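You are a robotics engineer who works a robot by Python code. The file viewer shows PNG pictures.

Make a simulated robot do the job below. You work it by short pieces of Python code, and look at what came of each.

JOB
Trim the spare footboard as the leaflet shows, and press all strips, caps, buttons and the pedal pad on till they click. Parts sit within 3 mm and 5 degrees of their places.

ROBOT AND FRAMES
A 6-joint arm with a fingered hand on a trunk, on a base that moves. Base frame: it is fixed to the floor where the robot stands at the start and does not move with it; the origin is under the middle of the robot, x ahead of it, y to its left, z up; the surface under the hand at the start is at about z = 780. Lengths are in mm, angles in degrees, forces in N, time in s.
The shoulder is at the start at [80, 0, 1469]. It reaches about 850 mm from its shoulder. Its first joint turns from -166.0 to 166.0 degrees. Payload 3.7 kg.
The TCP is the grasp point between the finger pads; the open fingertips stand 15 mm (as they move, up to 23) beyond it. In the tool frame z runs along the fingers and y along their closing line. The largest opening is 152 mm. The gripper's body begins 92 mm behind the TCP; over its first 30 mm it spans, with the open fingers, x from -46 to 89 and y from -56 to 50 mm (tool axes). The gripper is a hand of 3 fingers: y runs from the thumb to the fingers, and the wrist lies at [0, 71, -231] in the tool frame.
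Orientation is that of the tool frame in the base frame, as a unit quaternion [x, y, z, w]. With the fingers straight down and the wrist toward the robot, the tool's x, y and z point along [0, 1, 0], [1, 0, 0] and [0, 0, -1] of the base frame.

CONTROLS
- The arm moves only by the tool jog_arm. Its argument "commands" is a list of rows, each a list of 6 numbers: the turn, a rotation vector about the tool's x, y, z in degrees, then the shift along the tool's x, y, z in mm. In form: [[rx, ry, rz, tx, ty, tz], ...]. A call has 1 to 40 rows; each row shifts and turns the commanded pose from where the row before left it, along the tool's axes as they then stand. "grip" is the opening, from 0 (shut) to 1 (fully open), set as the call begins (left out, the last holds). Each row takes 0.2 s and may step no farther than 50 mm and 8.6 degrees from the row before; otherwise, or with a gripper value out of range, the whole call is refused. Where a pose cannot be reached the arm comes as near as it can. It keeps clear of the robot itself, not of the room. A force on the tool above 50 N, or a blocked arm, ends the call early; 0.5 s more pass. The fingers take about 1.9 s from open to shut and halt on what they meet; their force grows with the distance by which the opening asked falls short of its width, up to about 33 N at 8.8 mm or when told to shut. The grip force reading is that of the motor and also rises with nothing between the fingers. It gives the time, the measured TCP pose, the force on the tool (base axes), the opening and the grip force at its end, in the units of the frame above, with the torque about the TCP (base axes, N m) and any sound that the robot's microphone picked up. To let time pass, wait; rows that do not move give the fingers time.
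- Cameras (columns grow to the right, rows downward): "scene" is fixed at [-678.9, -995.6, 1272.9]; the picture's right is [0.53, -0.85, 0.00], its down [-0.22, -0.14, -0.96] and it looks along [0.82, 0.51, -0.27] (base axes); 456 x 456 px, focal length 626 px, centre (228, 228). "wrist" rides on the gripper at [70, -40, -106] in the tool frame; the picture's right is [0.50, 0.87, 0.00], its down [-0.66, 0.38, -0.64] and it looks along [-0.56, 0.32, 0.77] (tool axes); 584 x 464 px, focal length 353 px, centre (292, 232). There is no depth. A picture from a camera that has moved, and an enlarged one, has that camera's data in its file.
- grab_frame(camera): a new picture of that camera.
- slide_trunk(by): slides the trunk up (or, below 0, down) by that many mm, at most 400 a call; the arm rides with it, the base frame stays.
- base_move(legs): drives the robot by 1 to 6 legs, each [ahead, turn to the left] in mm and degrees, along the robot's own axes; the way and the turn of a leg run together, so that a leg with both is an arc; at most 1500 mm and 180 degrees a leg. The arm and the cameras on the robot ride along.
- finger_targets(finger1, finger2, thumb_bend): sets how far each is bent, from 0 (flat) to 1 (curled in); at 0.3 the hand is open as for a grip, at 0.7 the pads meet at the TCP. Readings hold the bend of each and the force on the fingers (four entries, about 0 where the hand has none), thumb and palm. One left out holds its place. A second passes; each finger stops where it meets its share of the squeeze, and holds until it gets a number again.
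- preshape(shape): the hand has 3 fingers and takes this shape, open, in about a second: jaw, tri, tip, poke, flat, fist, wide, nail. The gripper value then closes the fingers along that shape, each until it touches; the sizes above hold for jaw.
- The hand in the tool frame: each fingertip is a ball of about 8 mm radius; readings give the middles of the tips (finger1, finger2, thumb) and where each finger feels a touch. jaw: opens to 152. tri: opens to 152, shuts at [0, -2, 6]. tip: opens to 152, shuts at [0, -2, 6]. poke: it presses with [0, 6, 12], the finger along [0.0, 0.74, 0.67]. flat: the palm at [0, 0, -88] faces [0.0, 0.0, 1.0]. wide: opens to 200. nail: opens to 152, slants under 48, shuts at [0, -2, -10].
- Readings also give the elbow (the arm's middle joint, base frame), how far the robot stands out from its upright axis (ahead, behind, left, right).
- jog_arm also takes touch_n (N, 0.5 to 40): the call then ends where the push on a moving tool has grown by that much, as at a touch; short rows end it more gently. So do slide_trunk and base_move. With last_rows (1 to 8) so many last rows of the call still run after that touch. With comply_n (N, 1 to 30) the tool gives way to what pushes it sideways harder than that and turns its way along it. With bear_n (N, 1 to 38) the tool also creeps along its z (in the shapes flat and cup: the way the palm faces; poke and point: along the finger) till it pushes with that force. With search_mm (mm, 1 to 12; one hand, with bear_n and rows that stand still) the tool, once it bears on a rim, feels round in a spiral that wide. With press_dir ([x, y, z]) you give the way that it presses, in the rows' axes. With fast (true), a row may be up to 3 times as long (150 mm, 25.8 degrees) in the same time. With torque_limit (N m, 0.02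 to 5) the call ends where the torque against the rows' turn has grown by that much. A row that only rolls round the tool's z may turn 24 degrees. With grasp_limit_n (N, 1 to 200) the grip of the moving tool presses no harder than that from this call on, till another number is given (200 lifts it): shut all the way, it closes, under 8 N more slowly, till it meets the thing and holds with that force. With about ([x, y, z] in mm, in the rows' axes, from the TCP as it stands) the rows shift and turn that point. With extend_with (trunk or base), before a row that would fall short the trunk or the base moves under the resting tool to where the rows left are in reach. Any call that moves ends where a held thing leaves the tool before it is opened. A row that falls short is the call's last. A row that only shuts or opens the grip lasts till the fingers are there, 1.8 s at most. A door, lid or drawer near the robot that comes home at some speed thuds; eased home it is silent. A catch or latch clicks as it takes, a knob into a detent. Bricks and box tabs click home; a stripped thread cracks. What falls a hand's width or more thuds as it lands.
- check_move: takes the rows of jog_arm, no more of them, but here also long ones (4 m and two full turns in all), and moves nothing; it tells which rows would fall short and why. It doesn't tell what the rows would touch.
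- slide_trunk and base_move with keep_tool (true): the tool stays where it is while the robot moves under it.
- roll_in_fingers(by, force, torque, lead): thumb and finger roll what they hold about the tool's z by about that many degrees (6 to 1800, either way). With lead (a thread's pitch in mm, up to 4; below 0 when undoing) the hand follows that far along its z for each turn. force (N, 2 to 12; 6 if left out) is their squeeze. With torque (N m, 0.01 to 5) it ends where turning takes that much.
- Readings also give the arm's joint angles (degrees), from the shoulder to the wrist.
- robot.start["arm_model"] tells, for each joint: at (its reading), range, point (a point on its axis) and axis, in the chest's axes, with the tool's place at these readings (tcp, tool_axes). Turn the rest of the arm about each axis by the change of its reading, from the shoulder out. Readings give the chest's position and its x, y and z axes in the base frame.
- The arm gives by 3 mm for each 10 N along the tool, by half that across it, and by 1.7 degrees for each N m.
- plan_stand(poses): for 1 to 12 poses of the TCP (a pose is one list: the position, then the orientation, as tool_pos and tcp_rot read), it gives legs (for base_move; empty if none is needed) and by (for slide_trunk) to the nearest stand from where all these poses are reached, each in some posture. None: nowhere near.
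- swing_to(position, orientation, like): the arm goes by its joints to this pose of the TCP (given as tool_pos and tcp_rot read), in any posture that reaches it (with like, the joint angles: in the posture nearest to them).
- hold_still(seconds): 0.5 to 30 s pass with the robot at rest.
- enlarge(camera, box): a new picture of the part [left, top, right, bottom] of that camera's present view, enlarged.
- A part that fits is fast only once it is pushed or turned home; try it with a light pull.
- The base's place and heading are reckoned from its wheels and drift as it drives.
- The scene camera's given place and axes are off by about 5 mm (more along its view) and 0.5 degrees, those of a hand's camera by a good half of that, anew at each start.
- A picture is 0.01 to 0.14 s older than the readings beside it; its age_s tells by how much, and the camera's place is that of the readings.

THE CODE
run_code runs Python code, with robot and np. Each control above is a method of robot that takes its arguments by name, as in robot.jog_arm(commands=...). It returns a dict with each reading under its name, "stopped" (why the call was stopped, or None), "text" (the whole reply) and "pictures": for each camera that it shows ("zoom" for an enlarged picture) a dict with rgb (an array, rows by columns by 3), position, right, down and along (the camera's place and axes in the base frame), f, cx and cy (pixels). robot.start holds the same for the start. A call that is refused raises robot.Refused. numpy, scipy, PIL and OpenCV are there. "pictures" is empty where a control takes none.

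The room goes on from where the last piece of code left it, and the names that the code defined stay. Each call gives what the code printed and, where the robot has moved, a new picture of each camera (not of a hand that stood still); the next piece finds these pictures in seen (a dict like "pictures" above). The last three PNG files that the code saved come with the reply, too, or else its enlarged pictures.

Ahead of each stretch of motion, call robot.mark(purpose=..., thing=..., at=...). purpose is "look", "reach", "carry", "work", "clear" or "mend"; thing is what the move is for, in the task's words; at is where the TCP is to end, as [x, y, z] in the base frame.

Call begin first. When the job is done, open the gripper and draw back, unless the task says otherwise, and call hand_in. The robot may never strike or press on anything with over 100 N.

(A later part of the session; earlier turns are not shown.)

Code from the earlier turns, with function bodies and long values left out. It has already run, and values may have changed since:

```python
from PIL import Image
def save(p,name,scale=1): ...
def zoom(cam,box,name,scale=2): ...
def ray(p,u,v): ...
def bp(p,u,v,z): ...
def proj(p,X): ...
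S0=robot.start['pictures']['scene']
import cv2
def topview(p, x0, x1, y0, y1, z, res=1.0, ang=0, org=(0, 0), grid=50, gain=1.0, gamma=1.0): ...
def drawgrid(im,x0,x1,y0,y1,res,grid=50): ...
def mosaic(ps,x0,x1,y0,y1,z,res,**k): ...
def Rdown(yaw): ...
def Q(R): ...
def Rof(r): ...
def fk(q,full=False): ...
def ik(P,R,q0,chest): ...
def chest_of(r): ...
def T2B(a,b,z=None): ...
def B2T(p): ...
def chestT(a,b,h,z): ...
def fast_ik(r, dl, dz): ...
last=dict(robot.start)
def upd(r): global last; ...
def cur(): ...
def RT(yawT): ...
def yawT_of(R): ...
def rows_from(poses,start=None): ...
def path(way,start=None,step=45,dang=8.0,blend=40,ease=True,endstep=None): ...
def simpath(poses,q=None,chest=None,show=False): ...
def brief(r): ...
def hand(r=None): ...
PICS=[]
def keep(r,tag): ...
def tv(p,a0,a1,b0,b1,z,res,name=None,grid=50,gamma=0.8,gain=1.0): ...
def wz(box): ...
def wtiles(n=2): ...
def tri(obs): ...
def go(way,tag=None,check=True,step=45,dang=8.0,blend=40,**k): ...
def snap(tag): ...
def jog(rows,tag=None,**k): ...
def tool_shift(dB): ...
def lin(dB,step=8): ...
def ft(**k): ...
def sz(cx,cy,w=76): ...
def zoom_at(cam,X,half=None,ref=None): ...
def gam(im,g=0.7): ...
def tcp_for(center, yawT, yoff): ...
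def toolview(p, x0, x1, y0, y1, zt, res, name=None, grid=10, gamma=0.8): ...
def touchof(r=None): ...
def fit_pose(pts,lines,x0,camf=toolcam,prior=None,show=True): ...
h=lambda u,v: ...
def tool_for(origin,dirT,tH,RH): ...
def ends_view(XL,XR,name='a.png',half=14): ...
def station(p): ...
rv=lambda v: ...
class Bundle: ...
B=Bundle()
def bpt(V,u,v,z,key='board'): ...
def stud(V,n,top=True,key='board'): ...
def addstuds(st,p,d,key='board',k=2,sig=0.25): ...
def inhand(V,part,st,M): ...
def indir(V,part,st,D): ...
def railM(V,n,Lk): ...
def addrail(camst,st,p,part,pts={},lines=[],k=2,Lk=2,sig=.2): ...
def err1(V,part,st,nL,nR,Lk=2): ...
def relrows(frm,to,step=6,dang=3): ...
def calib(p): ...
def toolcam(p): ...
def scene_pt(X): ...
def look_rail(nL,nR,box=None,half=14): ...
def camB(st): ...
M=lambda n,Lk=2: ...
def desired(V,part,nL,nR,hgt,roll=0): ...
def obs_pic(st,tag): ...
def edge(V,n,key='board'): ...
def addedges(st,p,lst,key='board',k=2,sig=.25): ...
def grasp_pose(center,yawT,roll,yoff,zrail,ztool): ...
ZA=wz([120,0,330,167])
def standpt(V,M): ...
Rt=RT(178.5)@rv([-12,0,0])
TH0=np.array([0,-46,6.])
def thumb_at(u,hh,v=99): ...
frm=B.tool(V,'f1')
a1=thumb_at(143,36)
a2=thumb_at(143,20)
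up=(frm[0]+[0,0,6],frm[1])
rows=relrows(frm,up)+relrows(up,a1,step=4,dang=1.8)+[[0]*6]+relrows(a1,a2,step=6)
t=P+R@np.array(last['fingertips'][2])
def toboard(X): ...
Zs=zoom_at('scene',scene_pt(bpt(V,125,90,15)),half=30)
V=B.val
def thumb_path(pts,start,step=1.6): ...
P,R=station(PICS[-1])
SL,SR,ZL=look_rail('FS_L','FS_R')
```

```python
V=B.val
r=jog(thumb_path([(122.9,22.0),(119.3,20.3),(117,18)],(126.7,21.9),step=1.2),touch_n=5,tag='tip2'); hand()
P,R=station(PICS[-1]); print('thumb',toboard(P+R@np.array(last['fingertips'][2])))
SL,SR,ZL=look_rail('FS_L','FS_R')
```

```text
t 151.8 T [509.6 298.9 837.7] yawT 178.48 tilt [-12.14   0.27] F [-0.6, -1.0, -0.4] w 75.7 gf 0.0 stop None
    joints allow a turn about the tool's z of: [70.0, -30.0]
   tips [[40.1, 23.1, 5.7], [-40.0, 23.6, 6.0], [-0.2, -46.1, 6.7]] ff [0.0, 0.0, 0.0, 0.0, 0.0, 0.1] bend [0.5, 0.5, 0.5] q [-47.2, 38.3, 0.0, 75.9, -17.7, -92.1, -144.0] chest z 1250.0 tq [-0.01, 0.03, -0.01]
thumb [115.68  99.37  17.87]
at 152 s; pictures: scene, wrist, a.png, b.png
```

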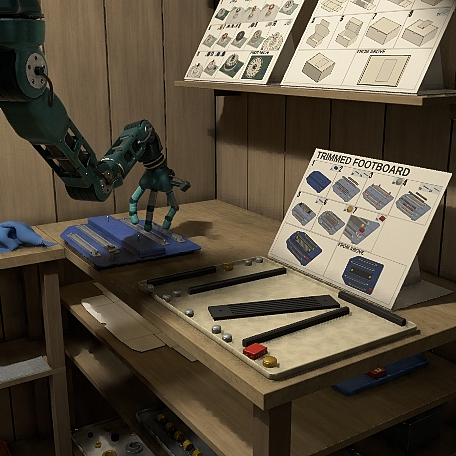

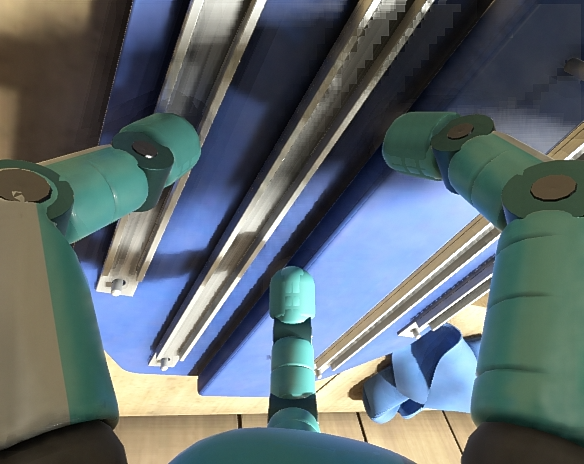

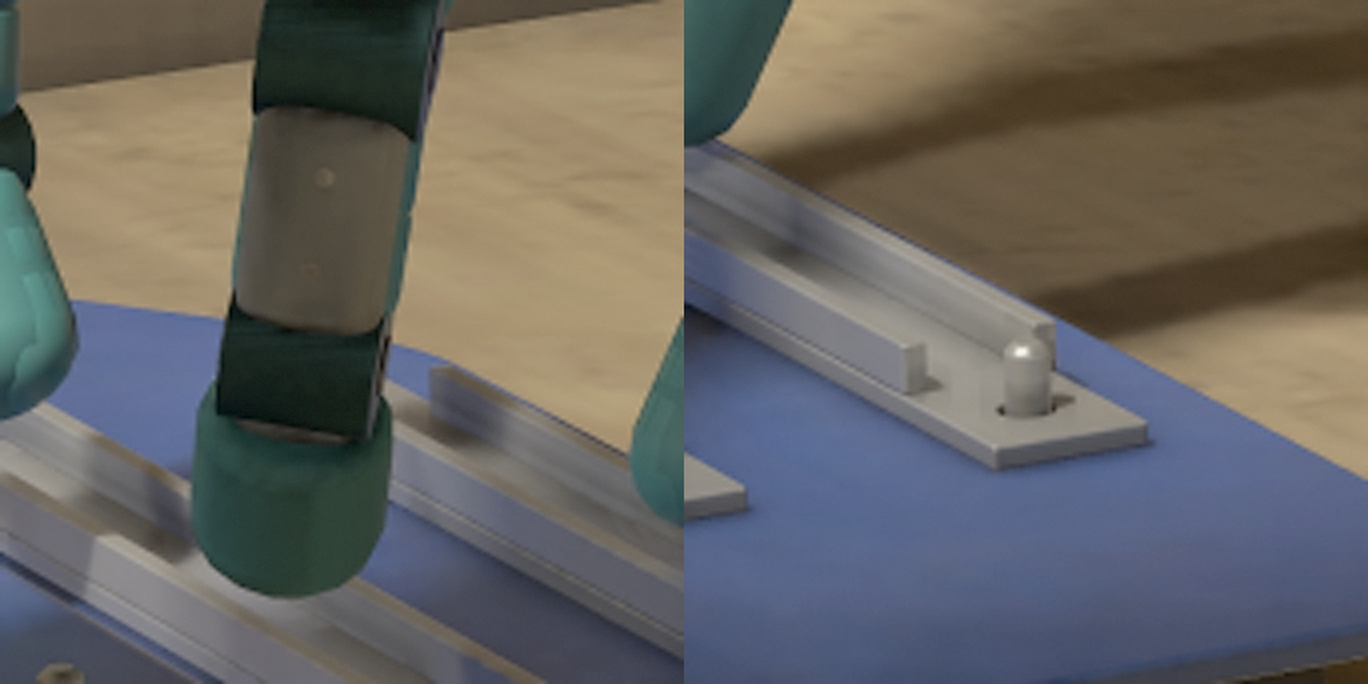

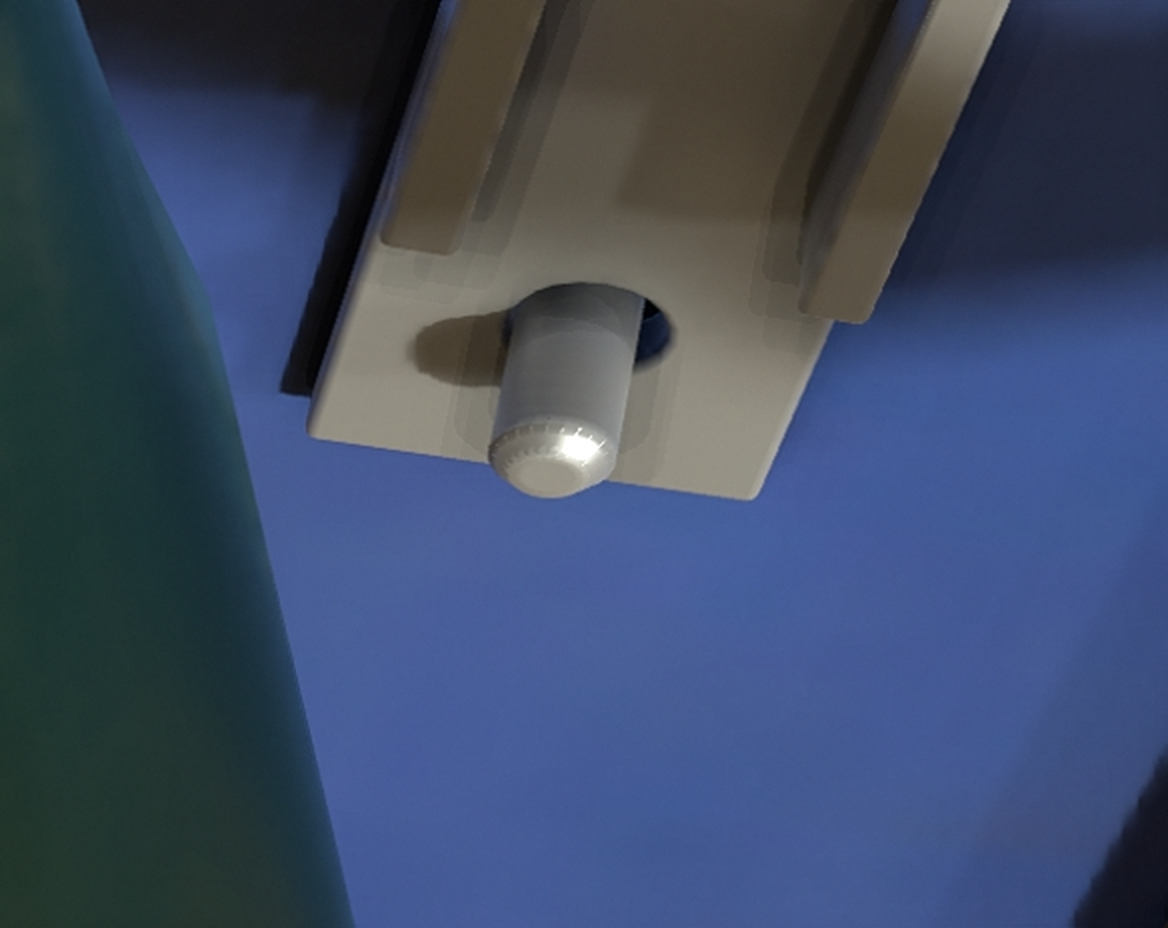

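```python
C1=zoom_at('scene',scene_pt(T2B(358,-315,790)),half=14); save(C1,'a.png',2); print(C1['f'])
ST3=[sz(x,y) for x,y in [(170,290),(215,325),(250,355),(240,270),(270,270)]]
im=tv([calib(S0)]+[calib(s) for s in ST3],320,420,-480,30,796,0.4,grid=20,gamma=0.55)
im2=tv([calib(S0)]+[calib(s) for s in ST3],540,700,-160,30,796,0.4,grid=20,gamma=0.55)
out=np.zeros((im.shape[0]+im2.shape[0],im.shape[1],3),np.uint8); out[:im2.shape[0],:im2.shape[1]]=im2; out[im2.shape[0]:]=im; Image.fromarray(out).save('b.png')
C2=zoom_at('scene',scene_pt(T2B(365,-425,790)),half=20); save(C2,'c.png',2)
```

```text
10022.8
at 152 s; pictures: a.png, b.png, c.png
```

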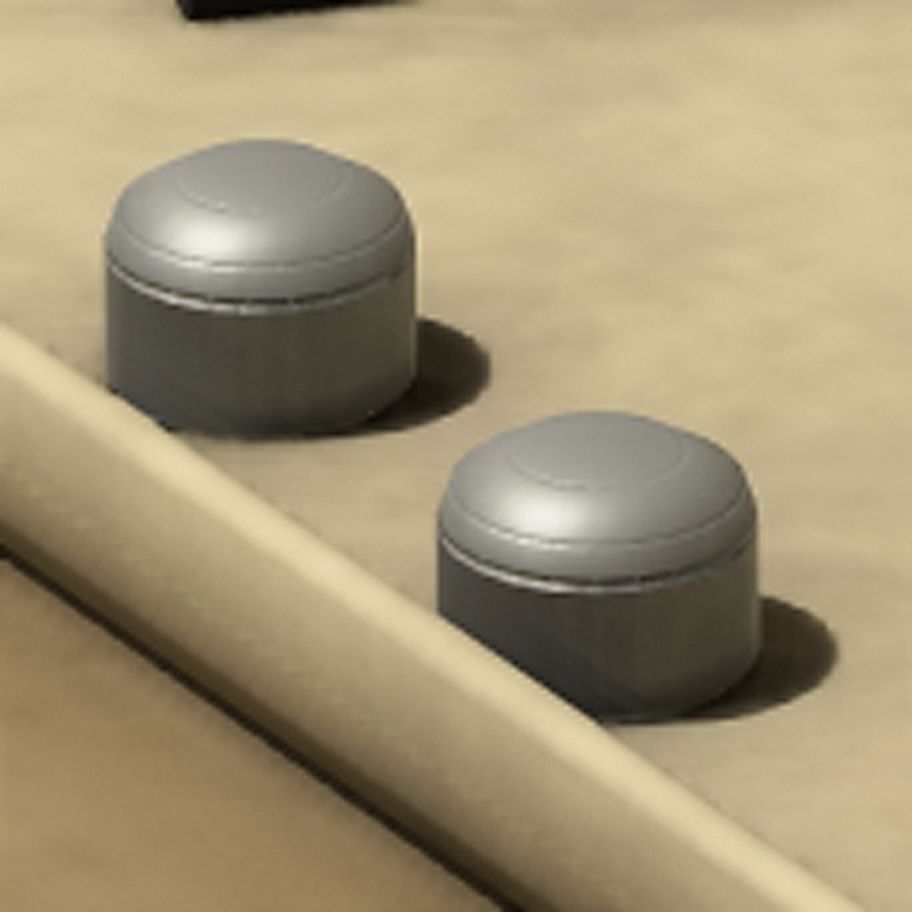

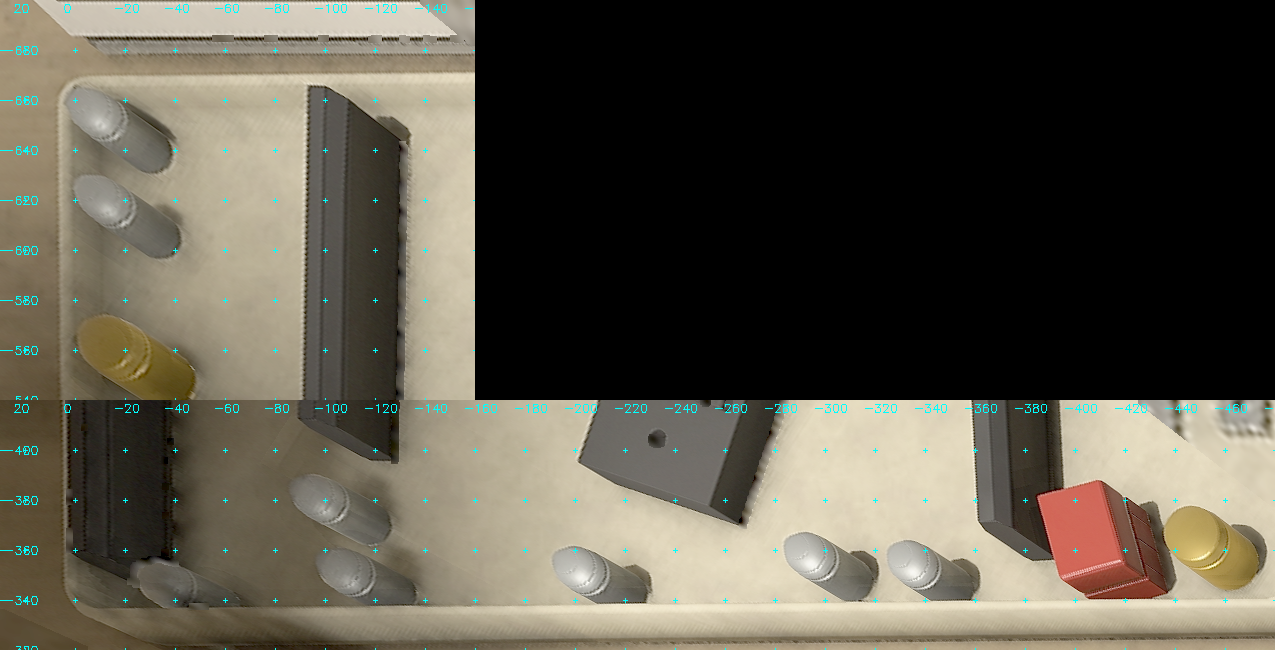

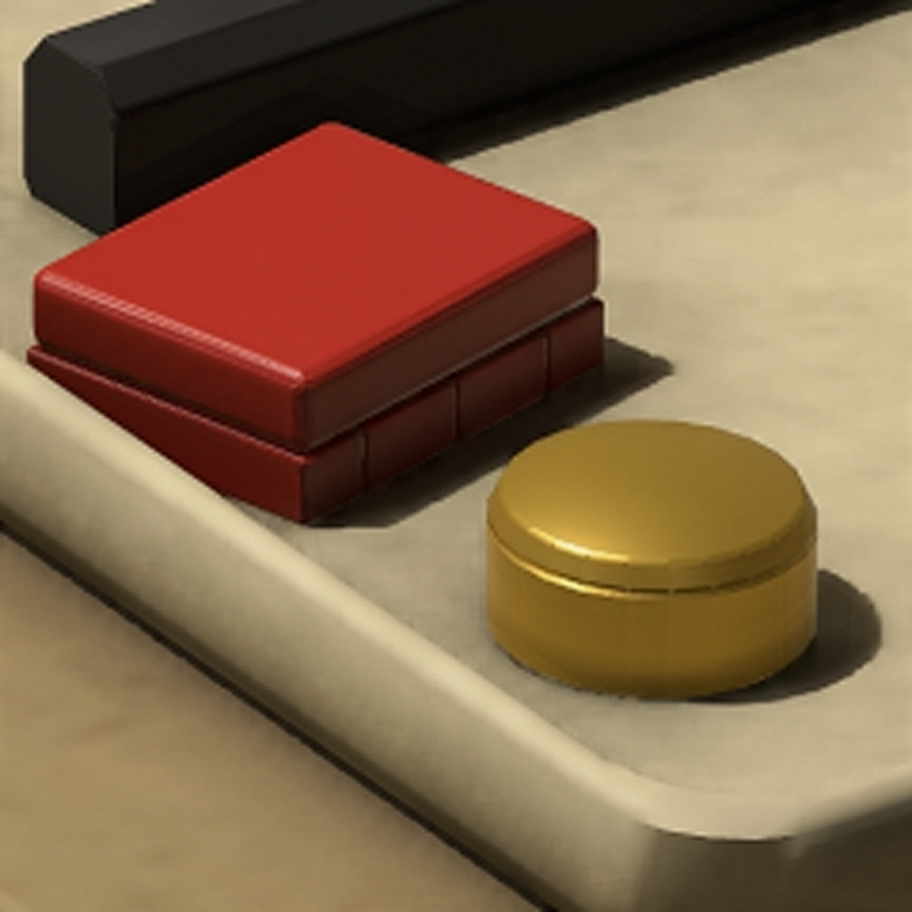

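```python
robot.mark(purpose='reach',thing='cap',at=T2B(621,-11,800).tolist())
P,R=cur()
way=[(P+[0,0,28],R),(T2B(580,120,866),RT(135)),(T2B(621,-11,850),RT(96)),(T2B(621,-11,832),RT(96))]
r=go(way,grip=0.17,step=40,blend=30,tag='cap2pre'); hand()
p=PICS[-1]; c=calib(p)
tv(c,560,700,-70,50,794.5,0.15,'a.png',grid=10)
Zc=zoom_at('wrist',T2B(638,-9,792),half=100); save(Zc,'b.png',2)
```

```text
t 154.9 T [623.2 -11.  832.6] yawT 95.88 tilt [0.3 0.2] F [0.2, -0.2, 0.4] w 24.8 gf 0.0 stop None
    joints allow a turn about the tool's z of: [20.0, -70.0]
   tips [[18.3, 10.1, 6.4], [-17.9, 9.9, 5.6], [0.0, -22.3, 6.6]] ff [0.0, 0.0, 0.0, 0.1, 0.1, 0.1] bend [0.64, 0.63, 0.64] q [-16.0, 41.6, 0.0, 66.2, -41.5, -104.4, -100.4] chest z 1250.0 tq [0.05, 0.02, 0.02]
at 155 s; pictures: scene, wrist, a.png, b.png
```

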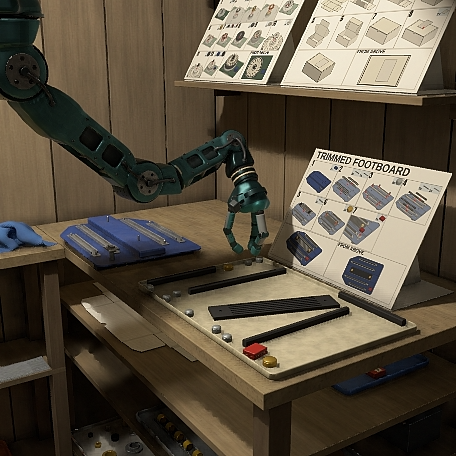

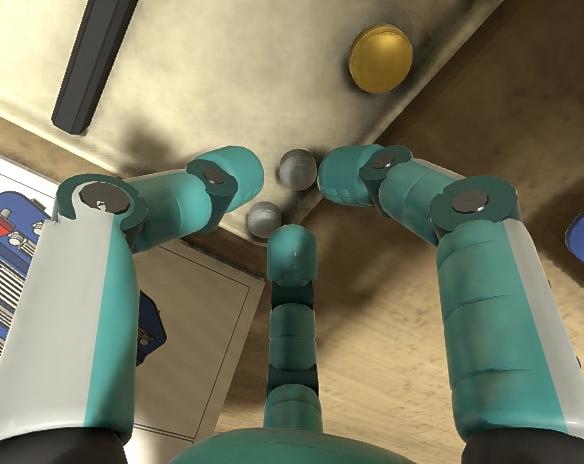

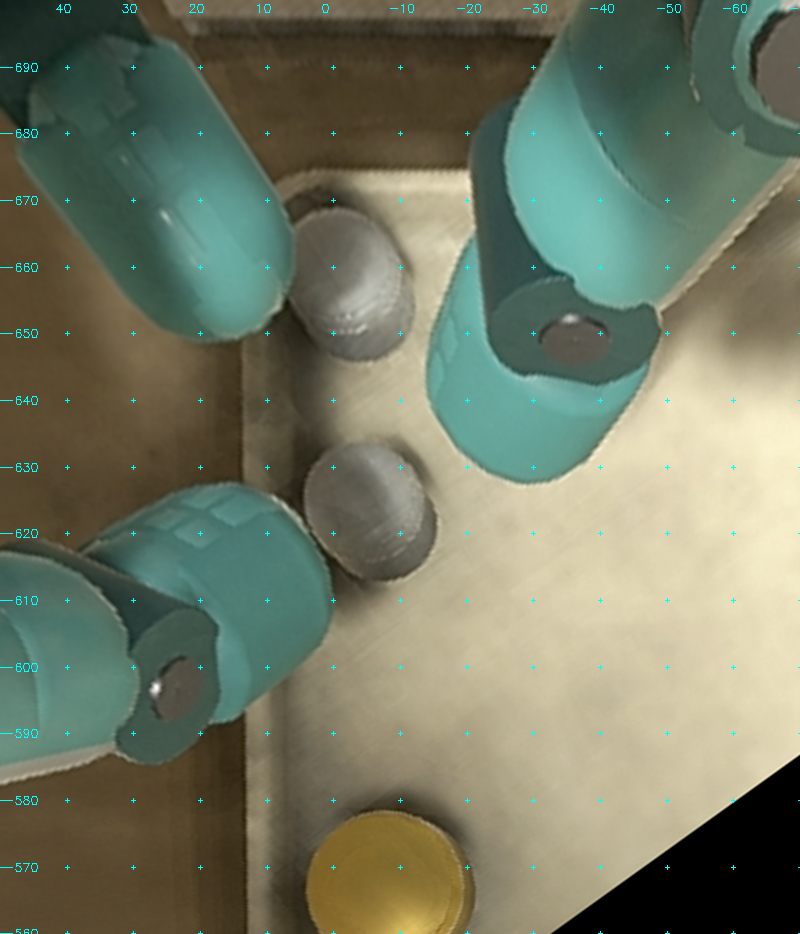

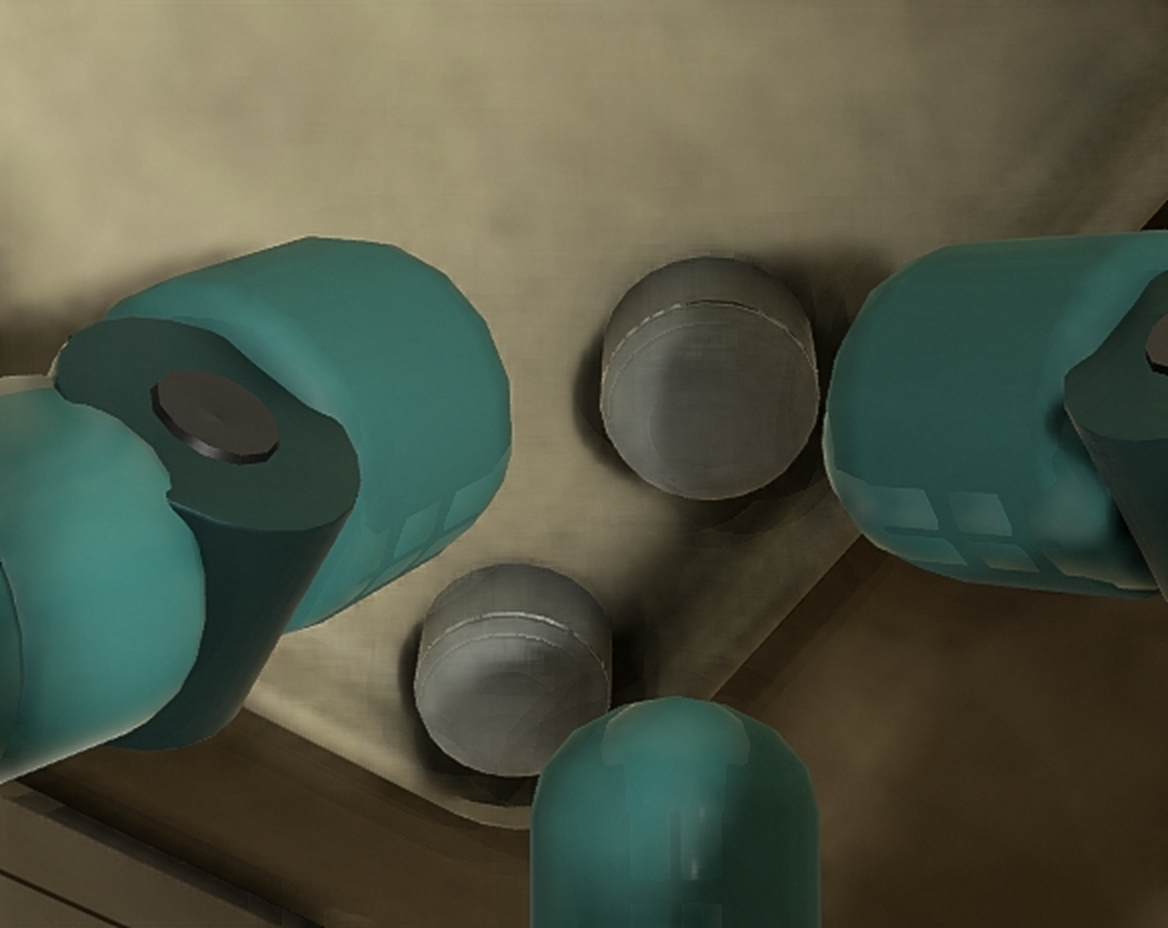

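```python
import inspect
print(brief(last) if 'brief' in globals() else '')
```

```text
t 154.9 T [623.2 -11.  832.6] yawT 95.88 tilt [0.3 0.2] F [0.2, -0.2, 0.4] w 24.8 gf 0.0 stop None
    joints allow a turn about the tool's z of: [20.0, -70.0]
None
at 155 s; pictures: none, as the robot has not moved
```

```python
sc=robot.grab_frame(camera='scene')['pictures']['scene']
save(sc,'scene.png',2)
p=snap('cap2pre_b'); save(p,'w.png',2)
pc=calib(p)
tv(pc,540,700,-80,60,790,0.16,'tv.png',grid=10)
hand()
print(last['text'])
```

```text
tips [[18.3, 10.1, 6.4], [-17.9, 9.9, 5.6], [0.0, -22.3, 6.6]] ff [0.0, 0.0, 0.0, 0.1, 0.1, 0.1] bend [0.64, 0.63, 0.64] q [-16.0, 41.6, 0.0, 66.2, -41.5, -104.4, -100.4] chest z 1250.0 tq [0.05, 0.02, 0.02]
time: 154.9
tool_pos: [563.5, -266.5, 832.6]
tcp_rot: [0.16, 0.987, 0.001, 0.003]
wrist_force: [0.2, -0.2, 0.4]
torque: [0.05, 0.02, 0.02]
gripper_width: 24.8
grip_force: 0.0
shape: jaw
bend: [0.64, 0.63, 0.64]
finger forces: [0.0, 0.0, 0.0, 0.1, 0.1, 0.1]
fingertips: [[18.3, 10.1, 6.4], [-17.9, 9.9, 5.6], [0.0, -22.3, 6.6]]
joint angles: [-16.0, 41.6, 0.0, 66.2, -41.5, -104.4, -100.4]
elbow: [334.6, -121.2, 1016.4]
joints allow a turn about the tool's z of: [20.0, -70.0]
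trunk travel left (down, up): [-610.0, 230.0]
robot x, y, heading: [24.9, -7.0, -33.0]
stands out: [645.0, 268.0, 304.0, 304.0]
chest position: [25.6, -7.2, 1250.0]
chest axes: [[0.8405, -0.5419, 0.0], [0.5419, 0.8405, -0.0001], [0.0, 0.0001, 1.0]]
at 155 s; pictures: scene.png, w.png, tv.png
```

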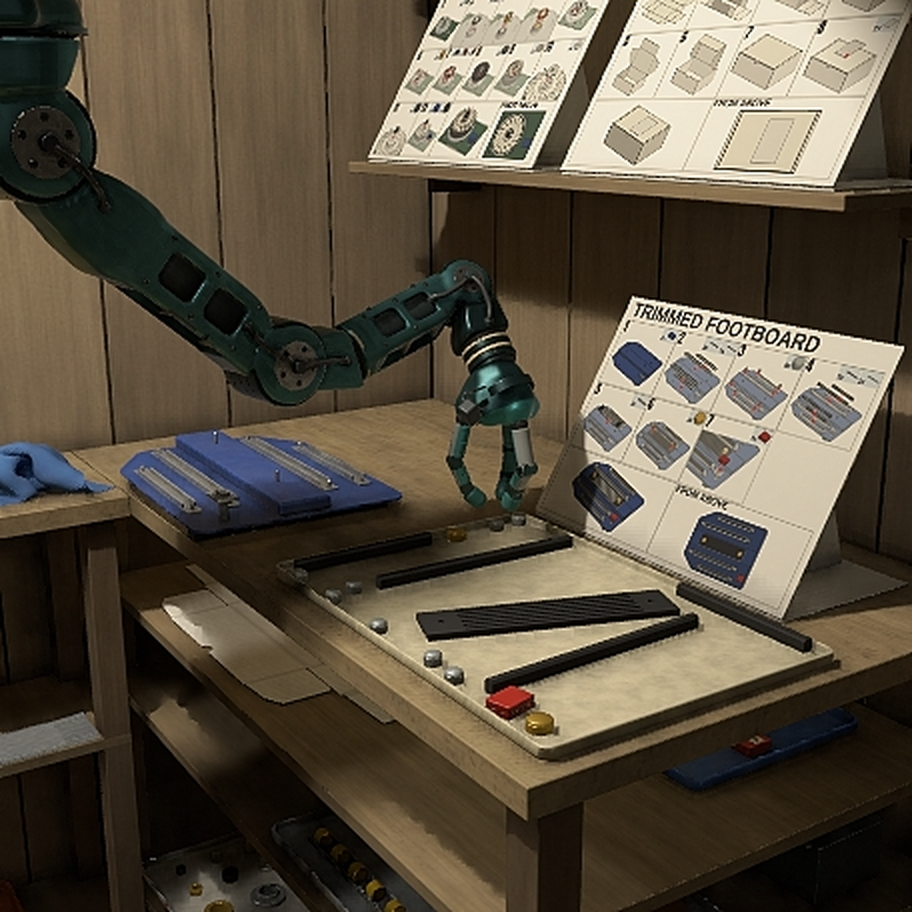

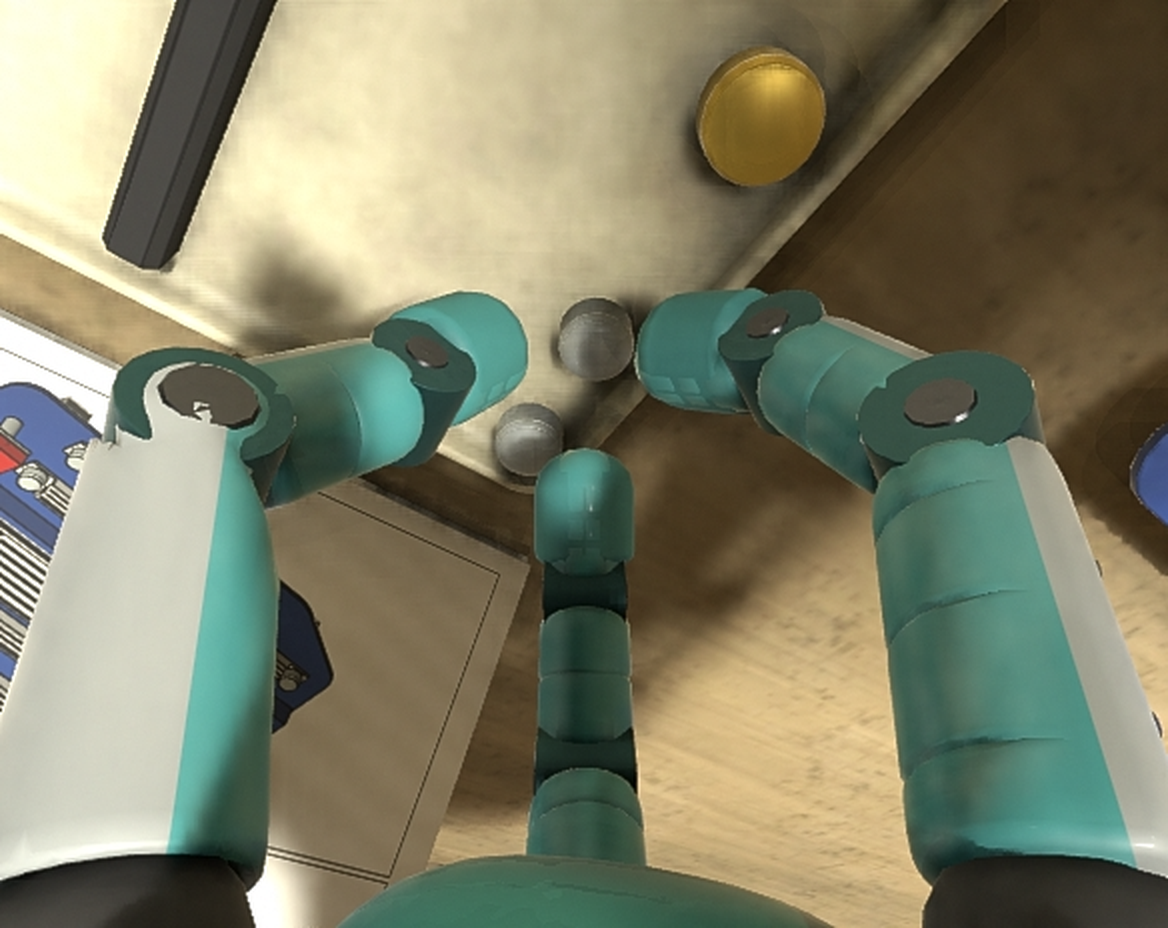

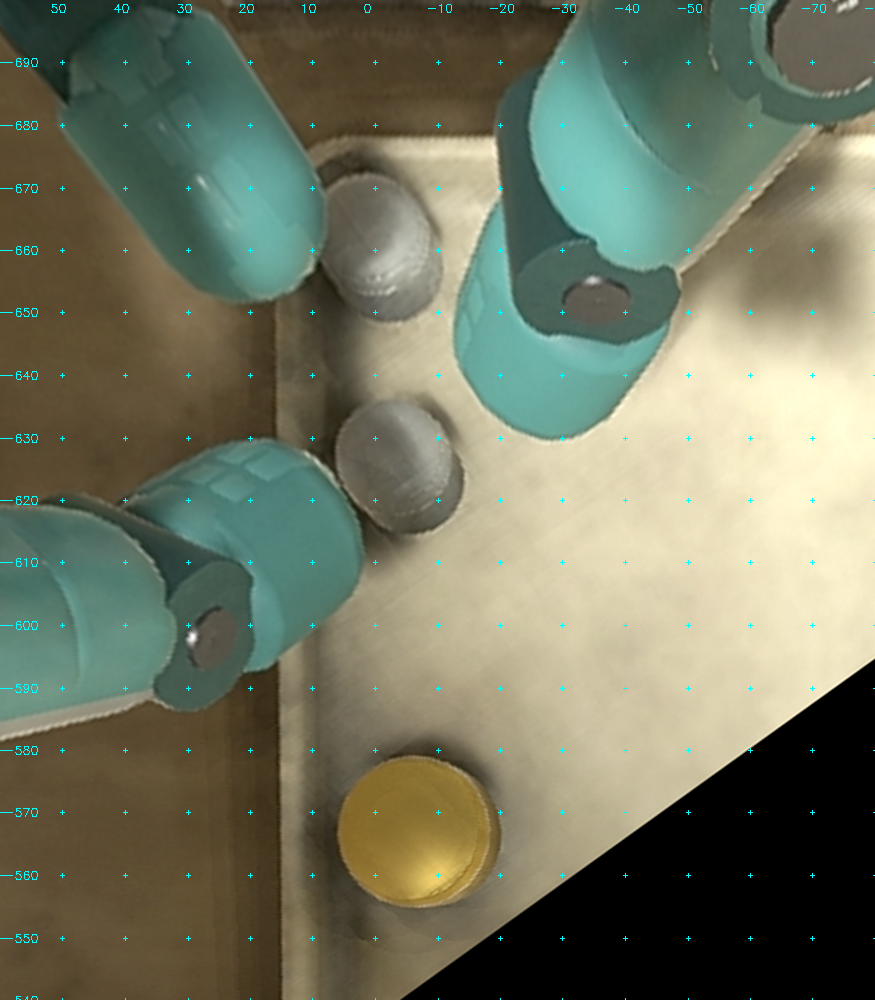

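```python
P,R=cur()
z=zoom_at('scene',scene_pt(T2B(625,-8,812)),half=24); save(z,'z1.png',2)
z2=wz([240,130,370,233]); save(z2,'z2.png',2)
```

```text
at 155 s; pictures: z1.png, z2.png
```

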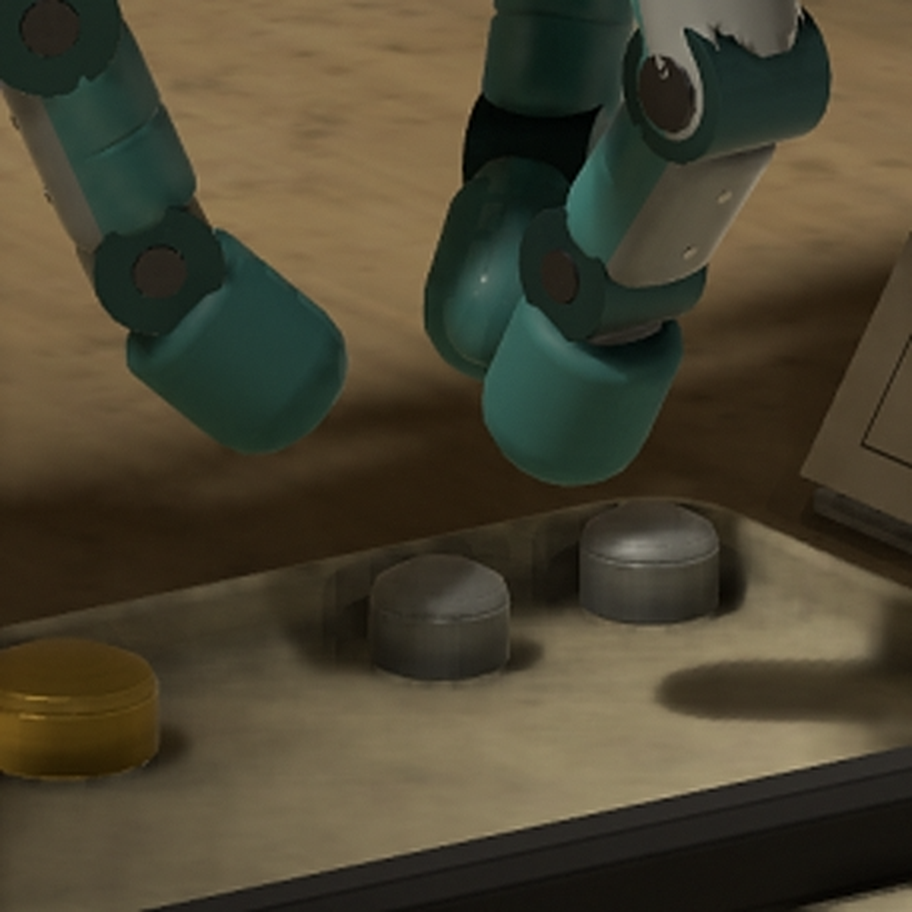

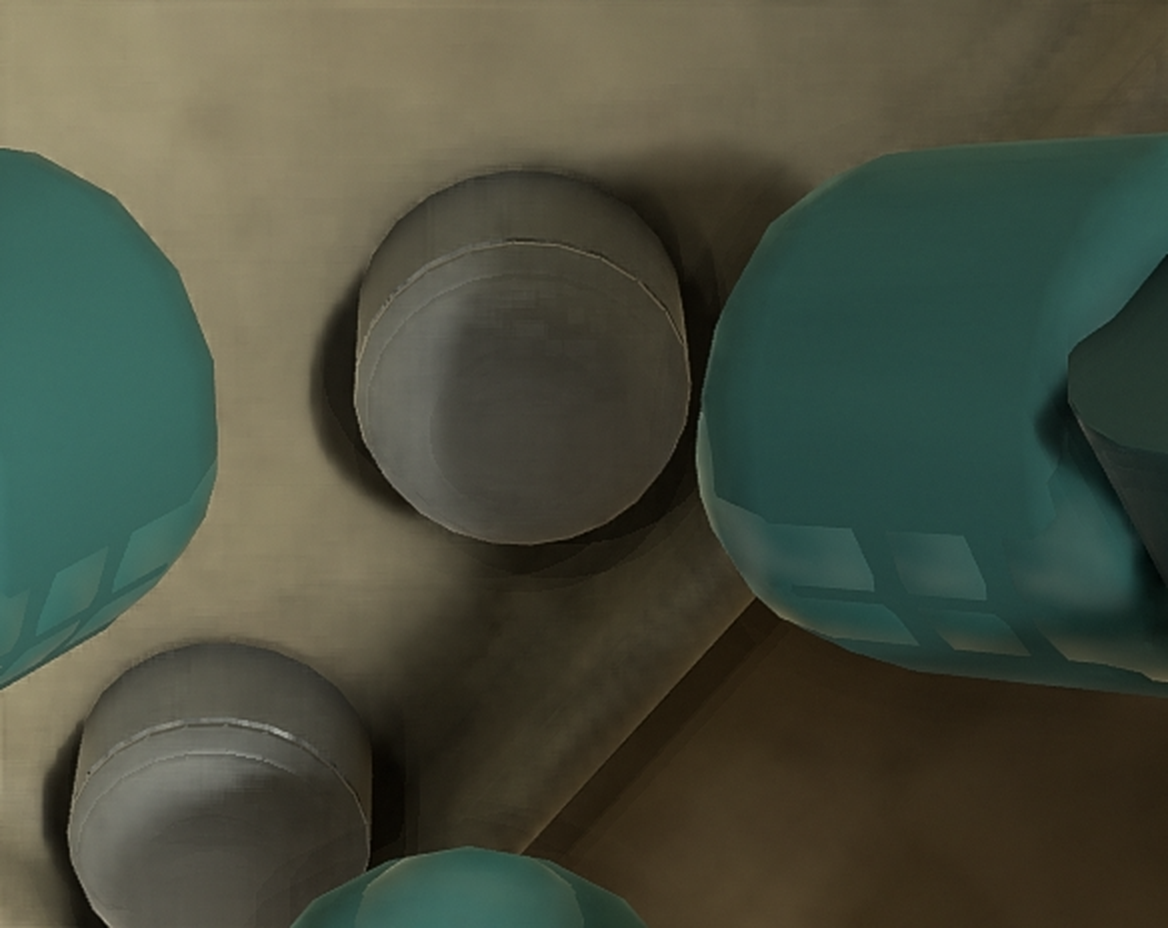

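```python
from scipy import ndimage as ndi
def circ(C,Rm,rad,h,n=72):
    t=np.linspace(0,2*np.pi,n,endpoint=False)
    return C+ (np.stack([rad*np.cos(t),rad*np.sin(t),np.full(n,h)],1))@Rm.T
def sil(p,C,Rm,rad,hs,n=90):
    uv=np.vstack([proj(p,circ(C,Rm,rad,0,n)),proj(p,circ(C,Rm,rad,hs,n))])
    h=cv2.convexHull(uv.astype(np.float32)).reshape(-1,2).astype(float)
    h=np.vstack([h,h[:1]]); s=np.r_[0,np.cumsum(np.linalg.norm(np.diff(h,axis=0),axis=1))]
    t=np.linspace(0,s[-1],120,endpoint=False); q=np.stack([np.interp(t,s,h[:,0]),np.interp(t,s,h[:,1])],1)
    d=np.roll(q,-1,0)-np.roll(q,1,0); nn=np.stack([d[:,1],-d[:,0]],1); nn/=np.linalg.norm(nn,axis=1)[:,None]
    return q,nn
def gradim(p,sig=1.0):
    im=np.sqrt(p['rgb'].astype(float)/255)
    return [np.stack([ndi.gaussian_filter(im[...,c],sig,order=o) for c in range(3)],-1) for o in ((0,1),(1,0))]
def escore(G,q,nn):
    g=[np.stack([ndi.map_coordinates(G[k][...,c],[q[:,1]-.5,q[:,0]-.5],order=1) for c in range(3)],1) for k in (0,1)]
    v=np.linalg.norm(g[0]*nn[:,:1]+g[1]*nn[:,1:],axis=1); return np.sqrt(v).mean()
def fitcap(p,a,b,z0=784.3,rad=9.0,hs=10.5,rng=4,sig=1.0):
    G=gradim(p,sig); best=(a,b)
    for r_,st in ((rng,0.8),(0.8,0.15)):
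        c=[(escore(G,*sil(p,T2B(best[0]+da,best[1]+db,z0),np.eye(3),rad,hs)),best[0]+da,best[1]+db) for da in np.arange(-r_,r_+.01,st) for db in np.arange(-r_,r_+.01,st)]
        s,*best=max(c)
    return np.array(best),s
def drawcap(p,items,name,scale=2,gamma=0.8):
    im=cv2.resize(gam(p['rgb'].astype(np.uint8),gamma),None,fx=scale,fy=scale,interpolation=cv2.INTER_CUBIC)
    for C,Rm,rad,hh in items:
        for h in hh:
            for u in proj(p,circ(C,Rm,rad,h,48)): cv2.circle(im,(int(u[0]*scale),int(u[1]*scale)),1,(255,0,255),-1)
    Image.fromarray(im).save(name)
zc=calib(z2)
c2,s=fitcap(zc,624.5,-4.7,sig=2); c1,s1=fitcap(zc,659.5,-2,sig=2); print(c2,s,c1,s1, B2T(station(PICS[-1])[0]))
drawcap(zc,[(T2B(*c2,784.3),np.eye(3),9,(0,10.5)),(T2B(*c1,784.3),np.eye(3),9,(0,10.5))],'z2.png')
```

```text
[624.6  -4.3] 0.1867018689085074 [660.7  -0.3] 0.1455513167081497 [622.56 -11.22 833.32]
at 155 s; pictures: z2.png
```

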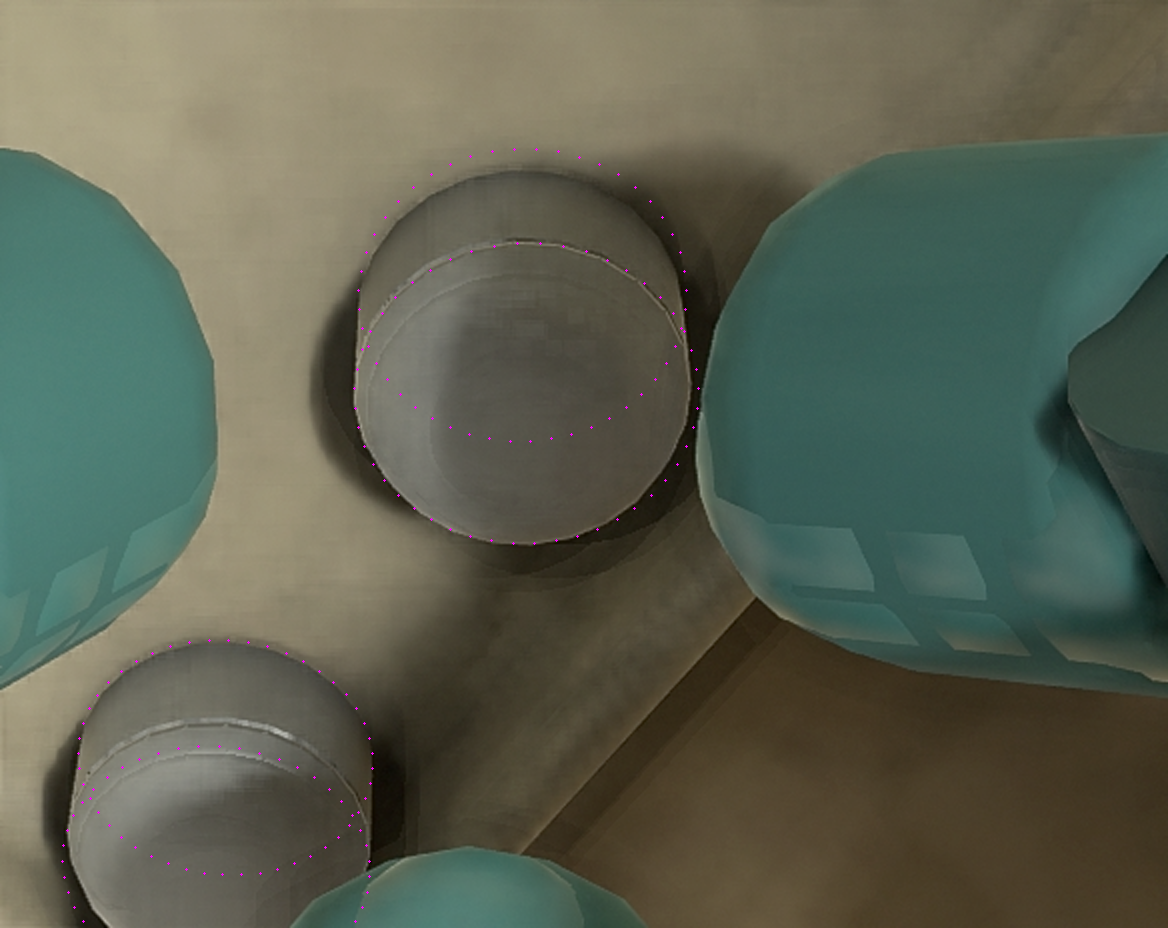

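```python
c2,s=fitcap(zc,624.5,-4.7,sig=2,hs=8.8); c1,s1=fitcap(zc,659.5,-2,sig=2,hs=8.8); print(c2,s,c1,s1)
Ps,Rs=station(PICS[-1]); P,R=cur()
tgt=T2B(c2[0],c2[1],815.5); d=tgt-Ps
robot.mark(purpose='reach',thing='grey cap',at=T2B(c2[0],c2[1],810).tolist())
rows=relrows((Ps,Rs),(tgt,RT(98)),step=6,dang=2)
r=jog(rows,grip=0.055)
r=jog([[0,0,0,0,0,1.2]]*9,touch_n=1.5,tag='cap2cage'); hand()
save(PICS[-1],'w.png',2)
```

```text
[625.55  -3.8 ] 0.22822396789875346 [660.55  -0.3 ] 0.16782344136419763
t 156.2 T [625.8  -4.1 815.5] yawT 98.09 tilt [-0.03  0.11] F [-0.1, 0.8, -0.1] w 7.8 gf 0.0 stop None
    joints allow a turn about the tool's z of: [50.0, -70.0]
t 158.6 T [626.1  -3.5 807.9] yawT 97.97 tilt [0. 0.] F [-0.3, 0.0, 1.1] w 7.5 gf 0.2 stop stopped in row 9: the force on the tool changed by as much as was asked; the commanded pose now lies on the row's line, as far along as the tool got
    touch: [-, -, [0.0, -8.2, 13.1]] | joints allow a turn about the tool's z of: [50.0, -70.0] | stopped in row 9: the force on the tool changed by as much as was asked; the commanded pose now lies on the row's line, as far along as the tool got
   tips [[11.3, 5.4, 5.4], [-10.6, 6.4, 5.4], [-0.6, -12.0, 6.5]] ff [0.0, 0.0, 0.0, 0.1, 0.5, 0.0] bend [0.68, 0.68, 0.68] q [-16.8, 41.5, 0.0, 60.7, -40.6, -99.5, -97.7] chest z 1250.0 tq [-0.04, 0.0, 0.01]
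at 159 s; pictures: scene, wrist, w.png
```

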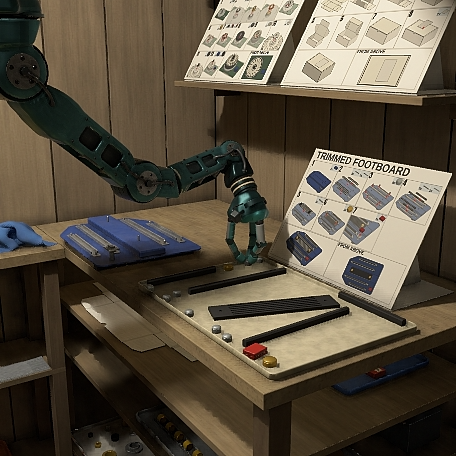

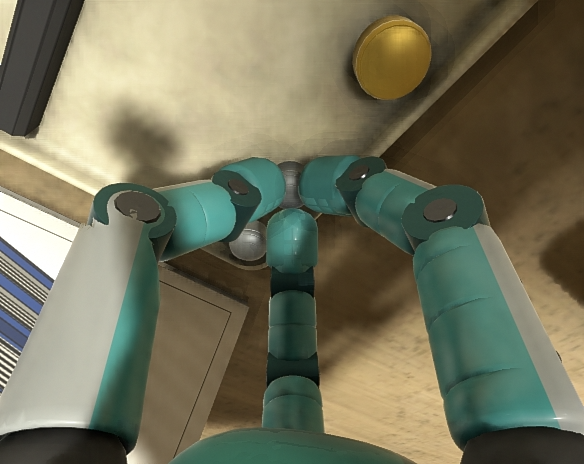

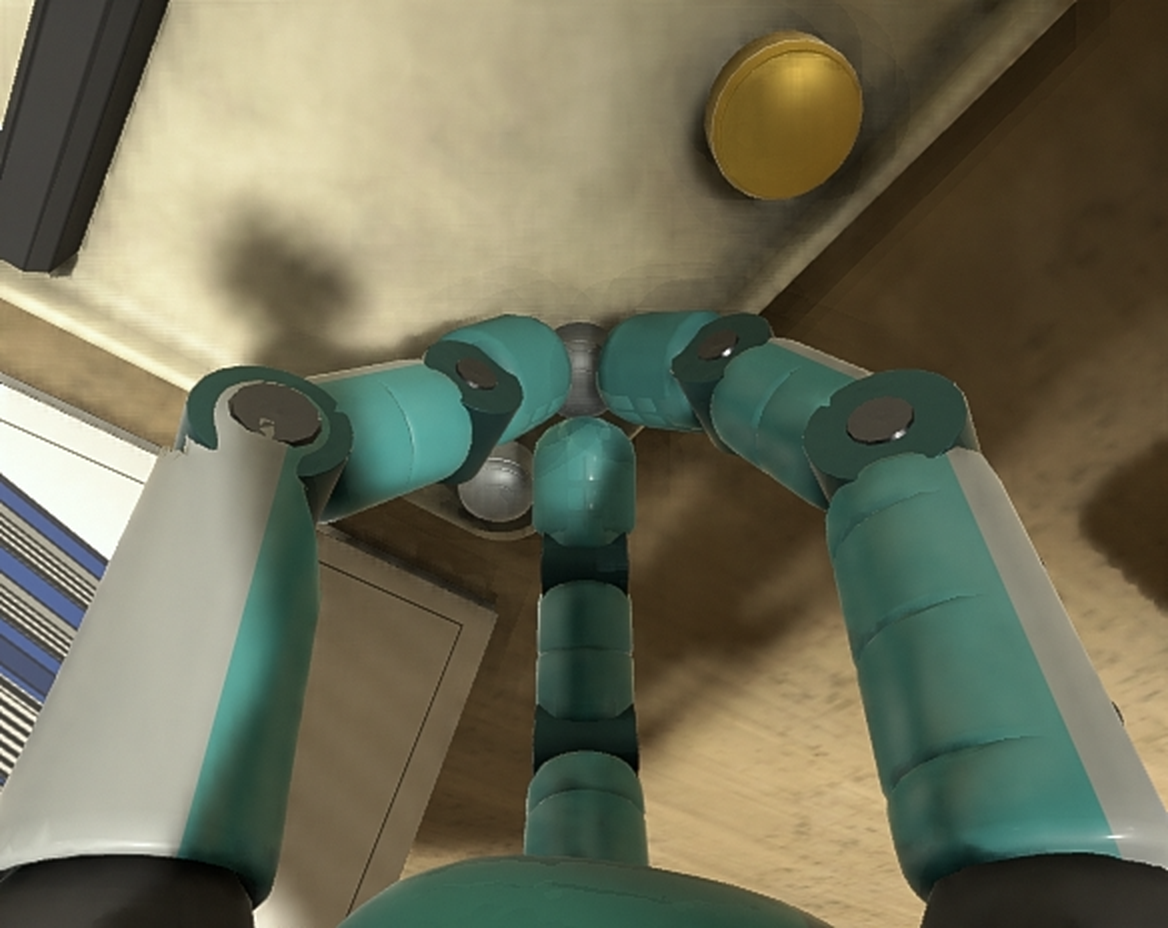

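```python
Ps,Rs=station(PICS[-1])
robot.mark(purpose='work',thing='grey cap (slide clear of the rim)',at=T2B(618,-33,808).tolist())
d=T2B(618,-33,0)-np.r_[Ps[:2],0]
rows=[[0,0,0]+(Rs.T@d*w).tolist() for w in (0.1,0.22,0.3,0.25,0.13)]
r=jog(rows,bear_n=2.5,tag='cap2drag'); hand()
save(PICS[-1],'w.png',2)
```

```text
t 160.0 T [617.9 -31.5 807.5] yawT 98.09 tilt [0.08 0.14] F [1.5, 1.8, 2.7] w 8.2 gf 0.1 stop None
    touch: [-, [-7.3, 3.5, 11.8], [0.2, -7.8, 11.4]] | joints allow a turn about the tool's z of: [60.0, -70.0]
   tips [[11.3, 5.4, 5.4], [-10.6, 6.4, 5.4], [0.0, -12.7, 5.9]] ff [0.2, 2.4, 0.0, 0.0, 0.6, 0.0] bend [0.68, 0.68, 0.68] q [-13.7, 38.8, 0.0, 65.7, -40.4, -99.2, -101.6] chest z 1250.0 tq [0.03, -0.03, 0.02]
at 160 s; pictures: scene, wrist, w.png
```

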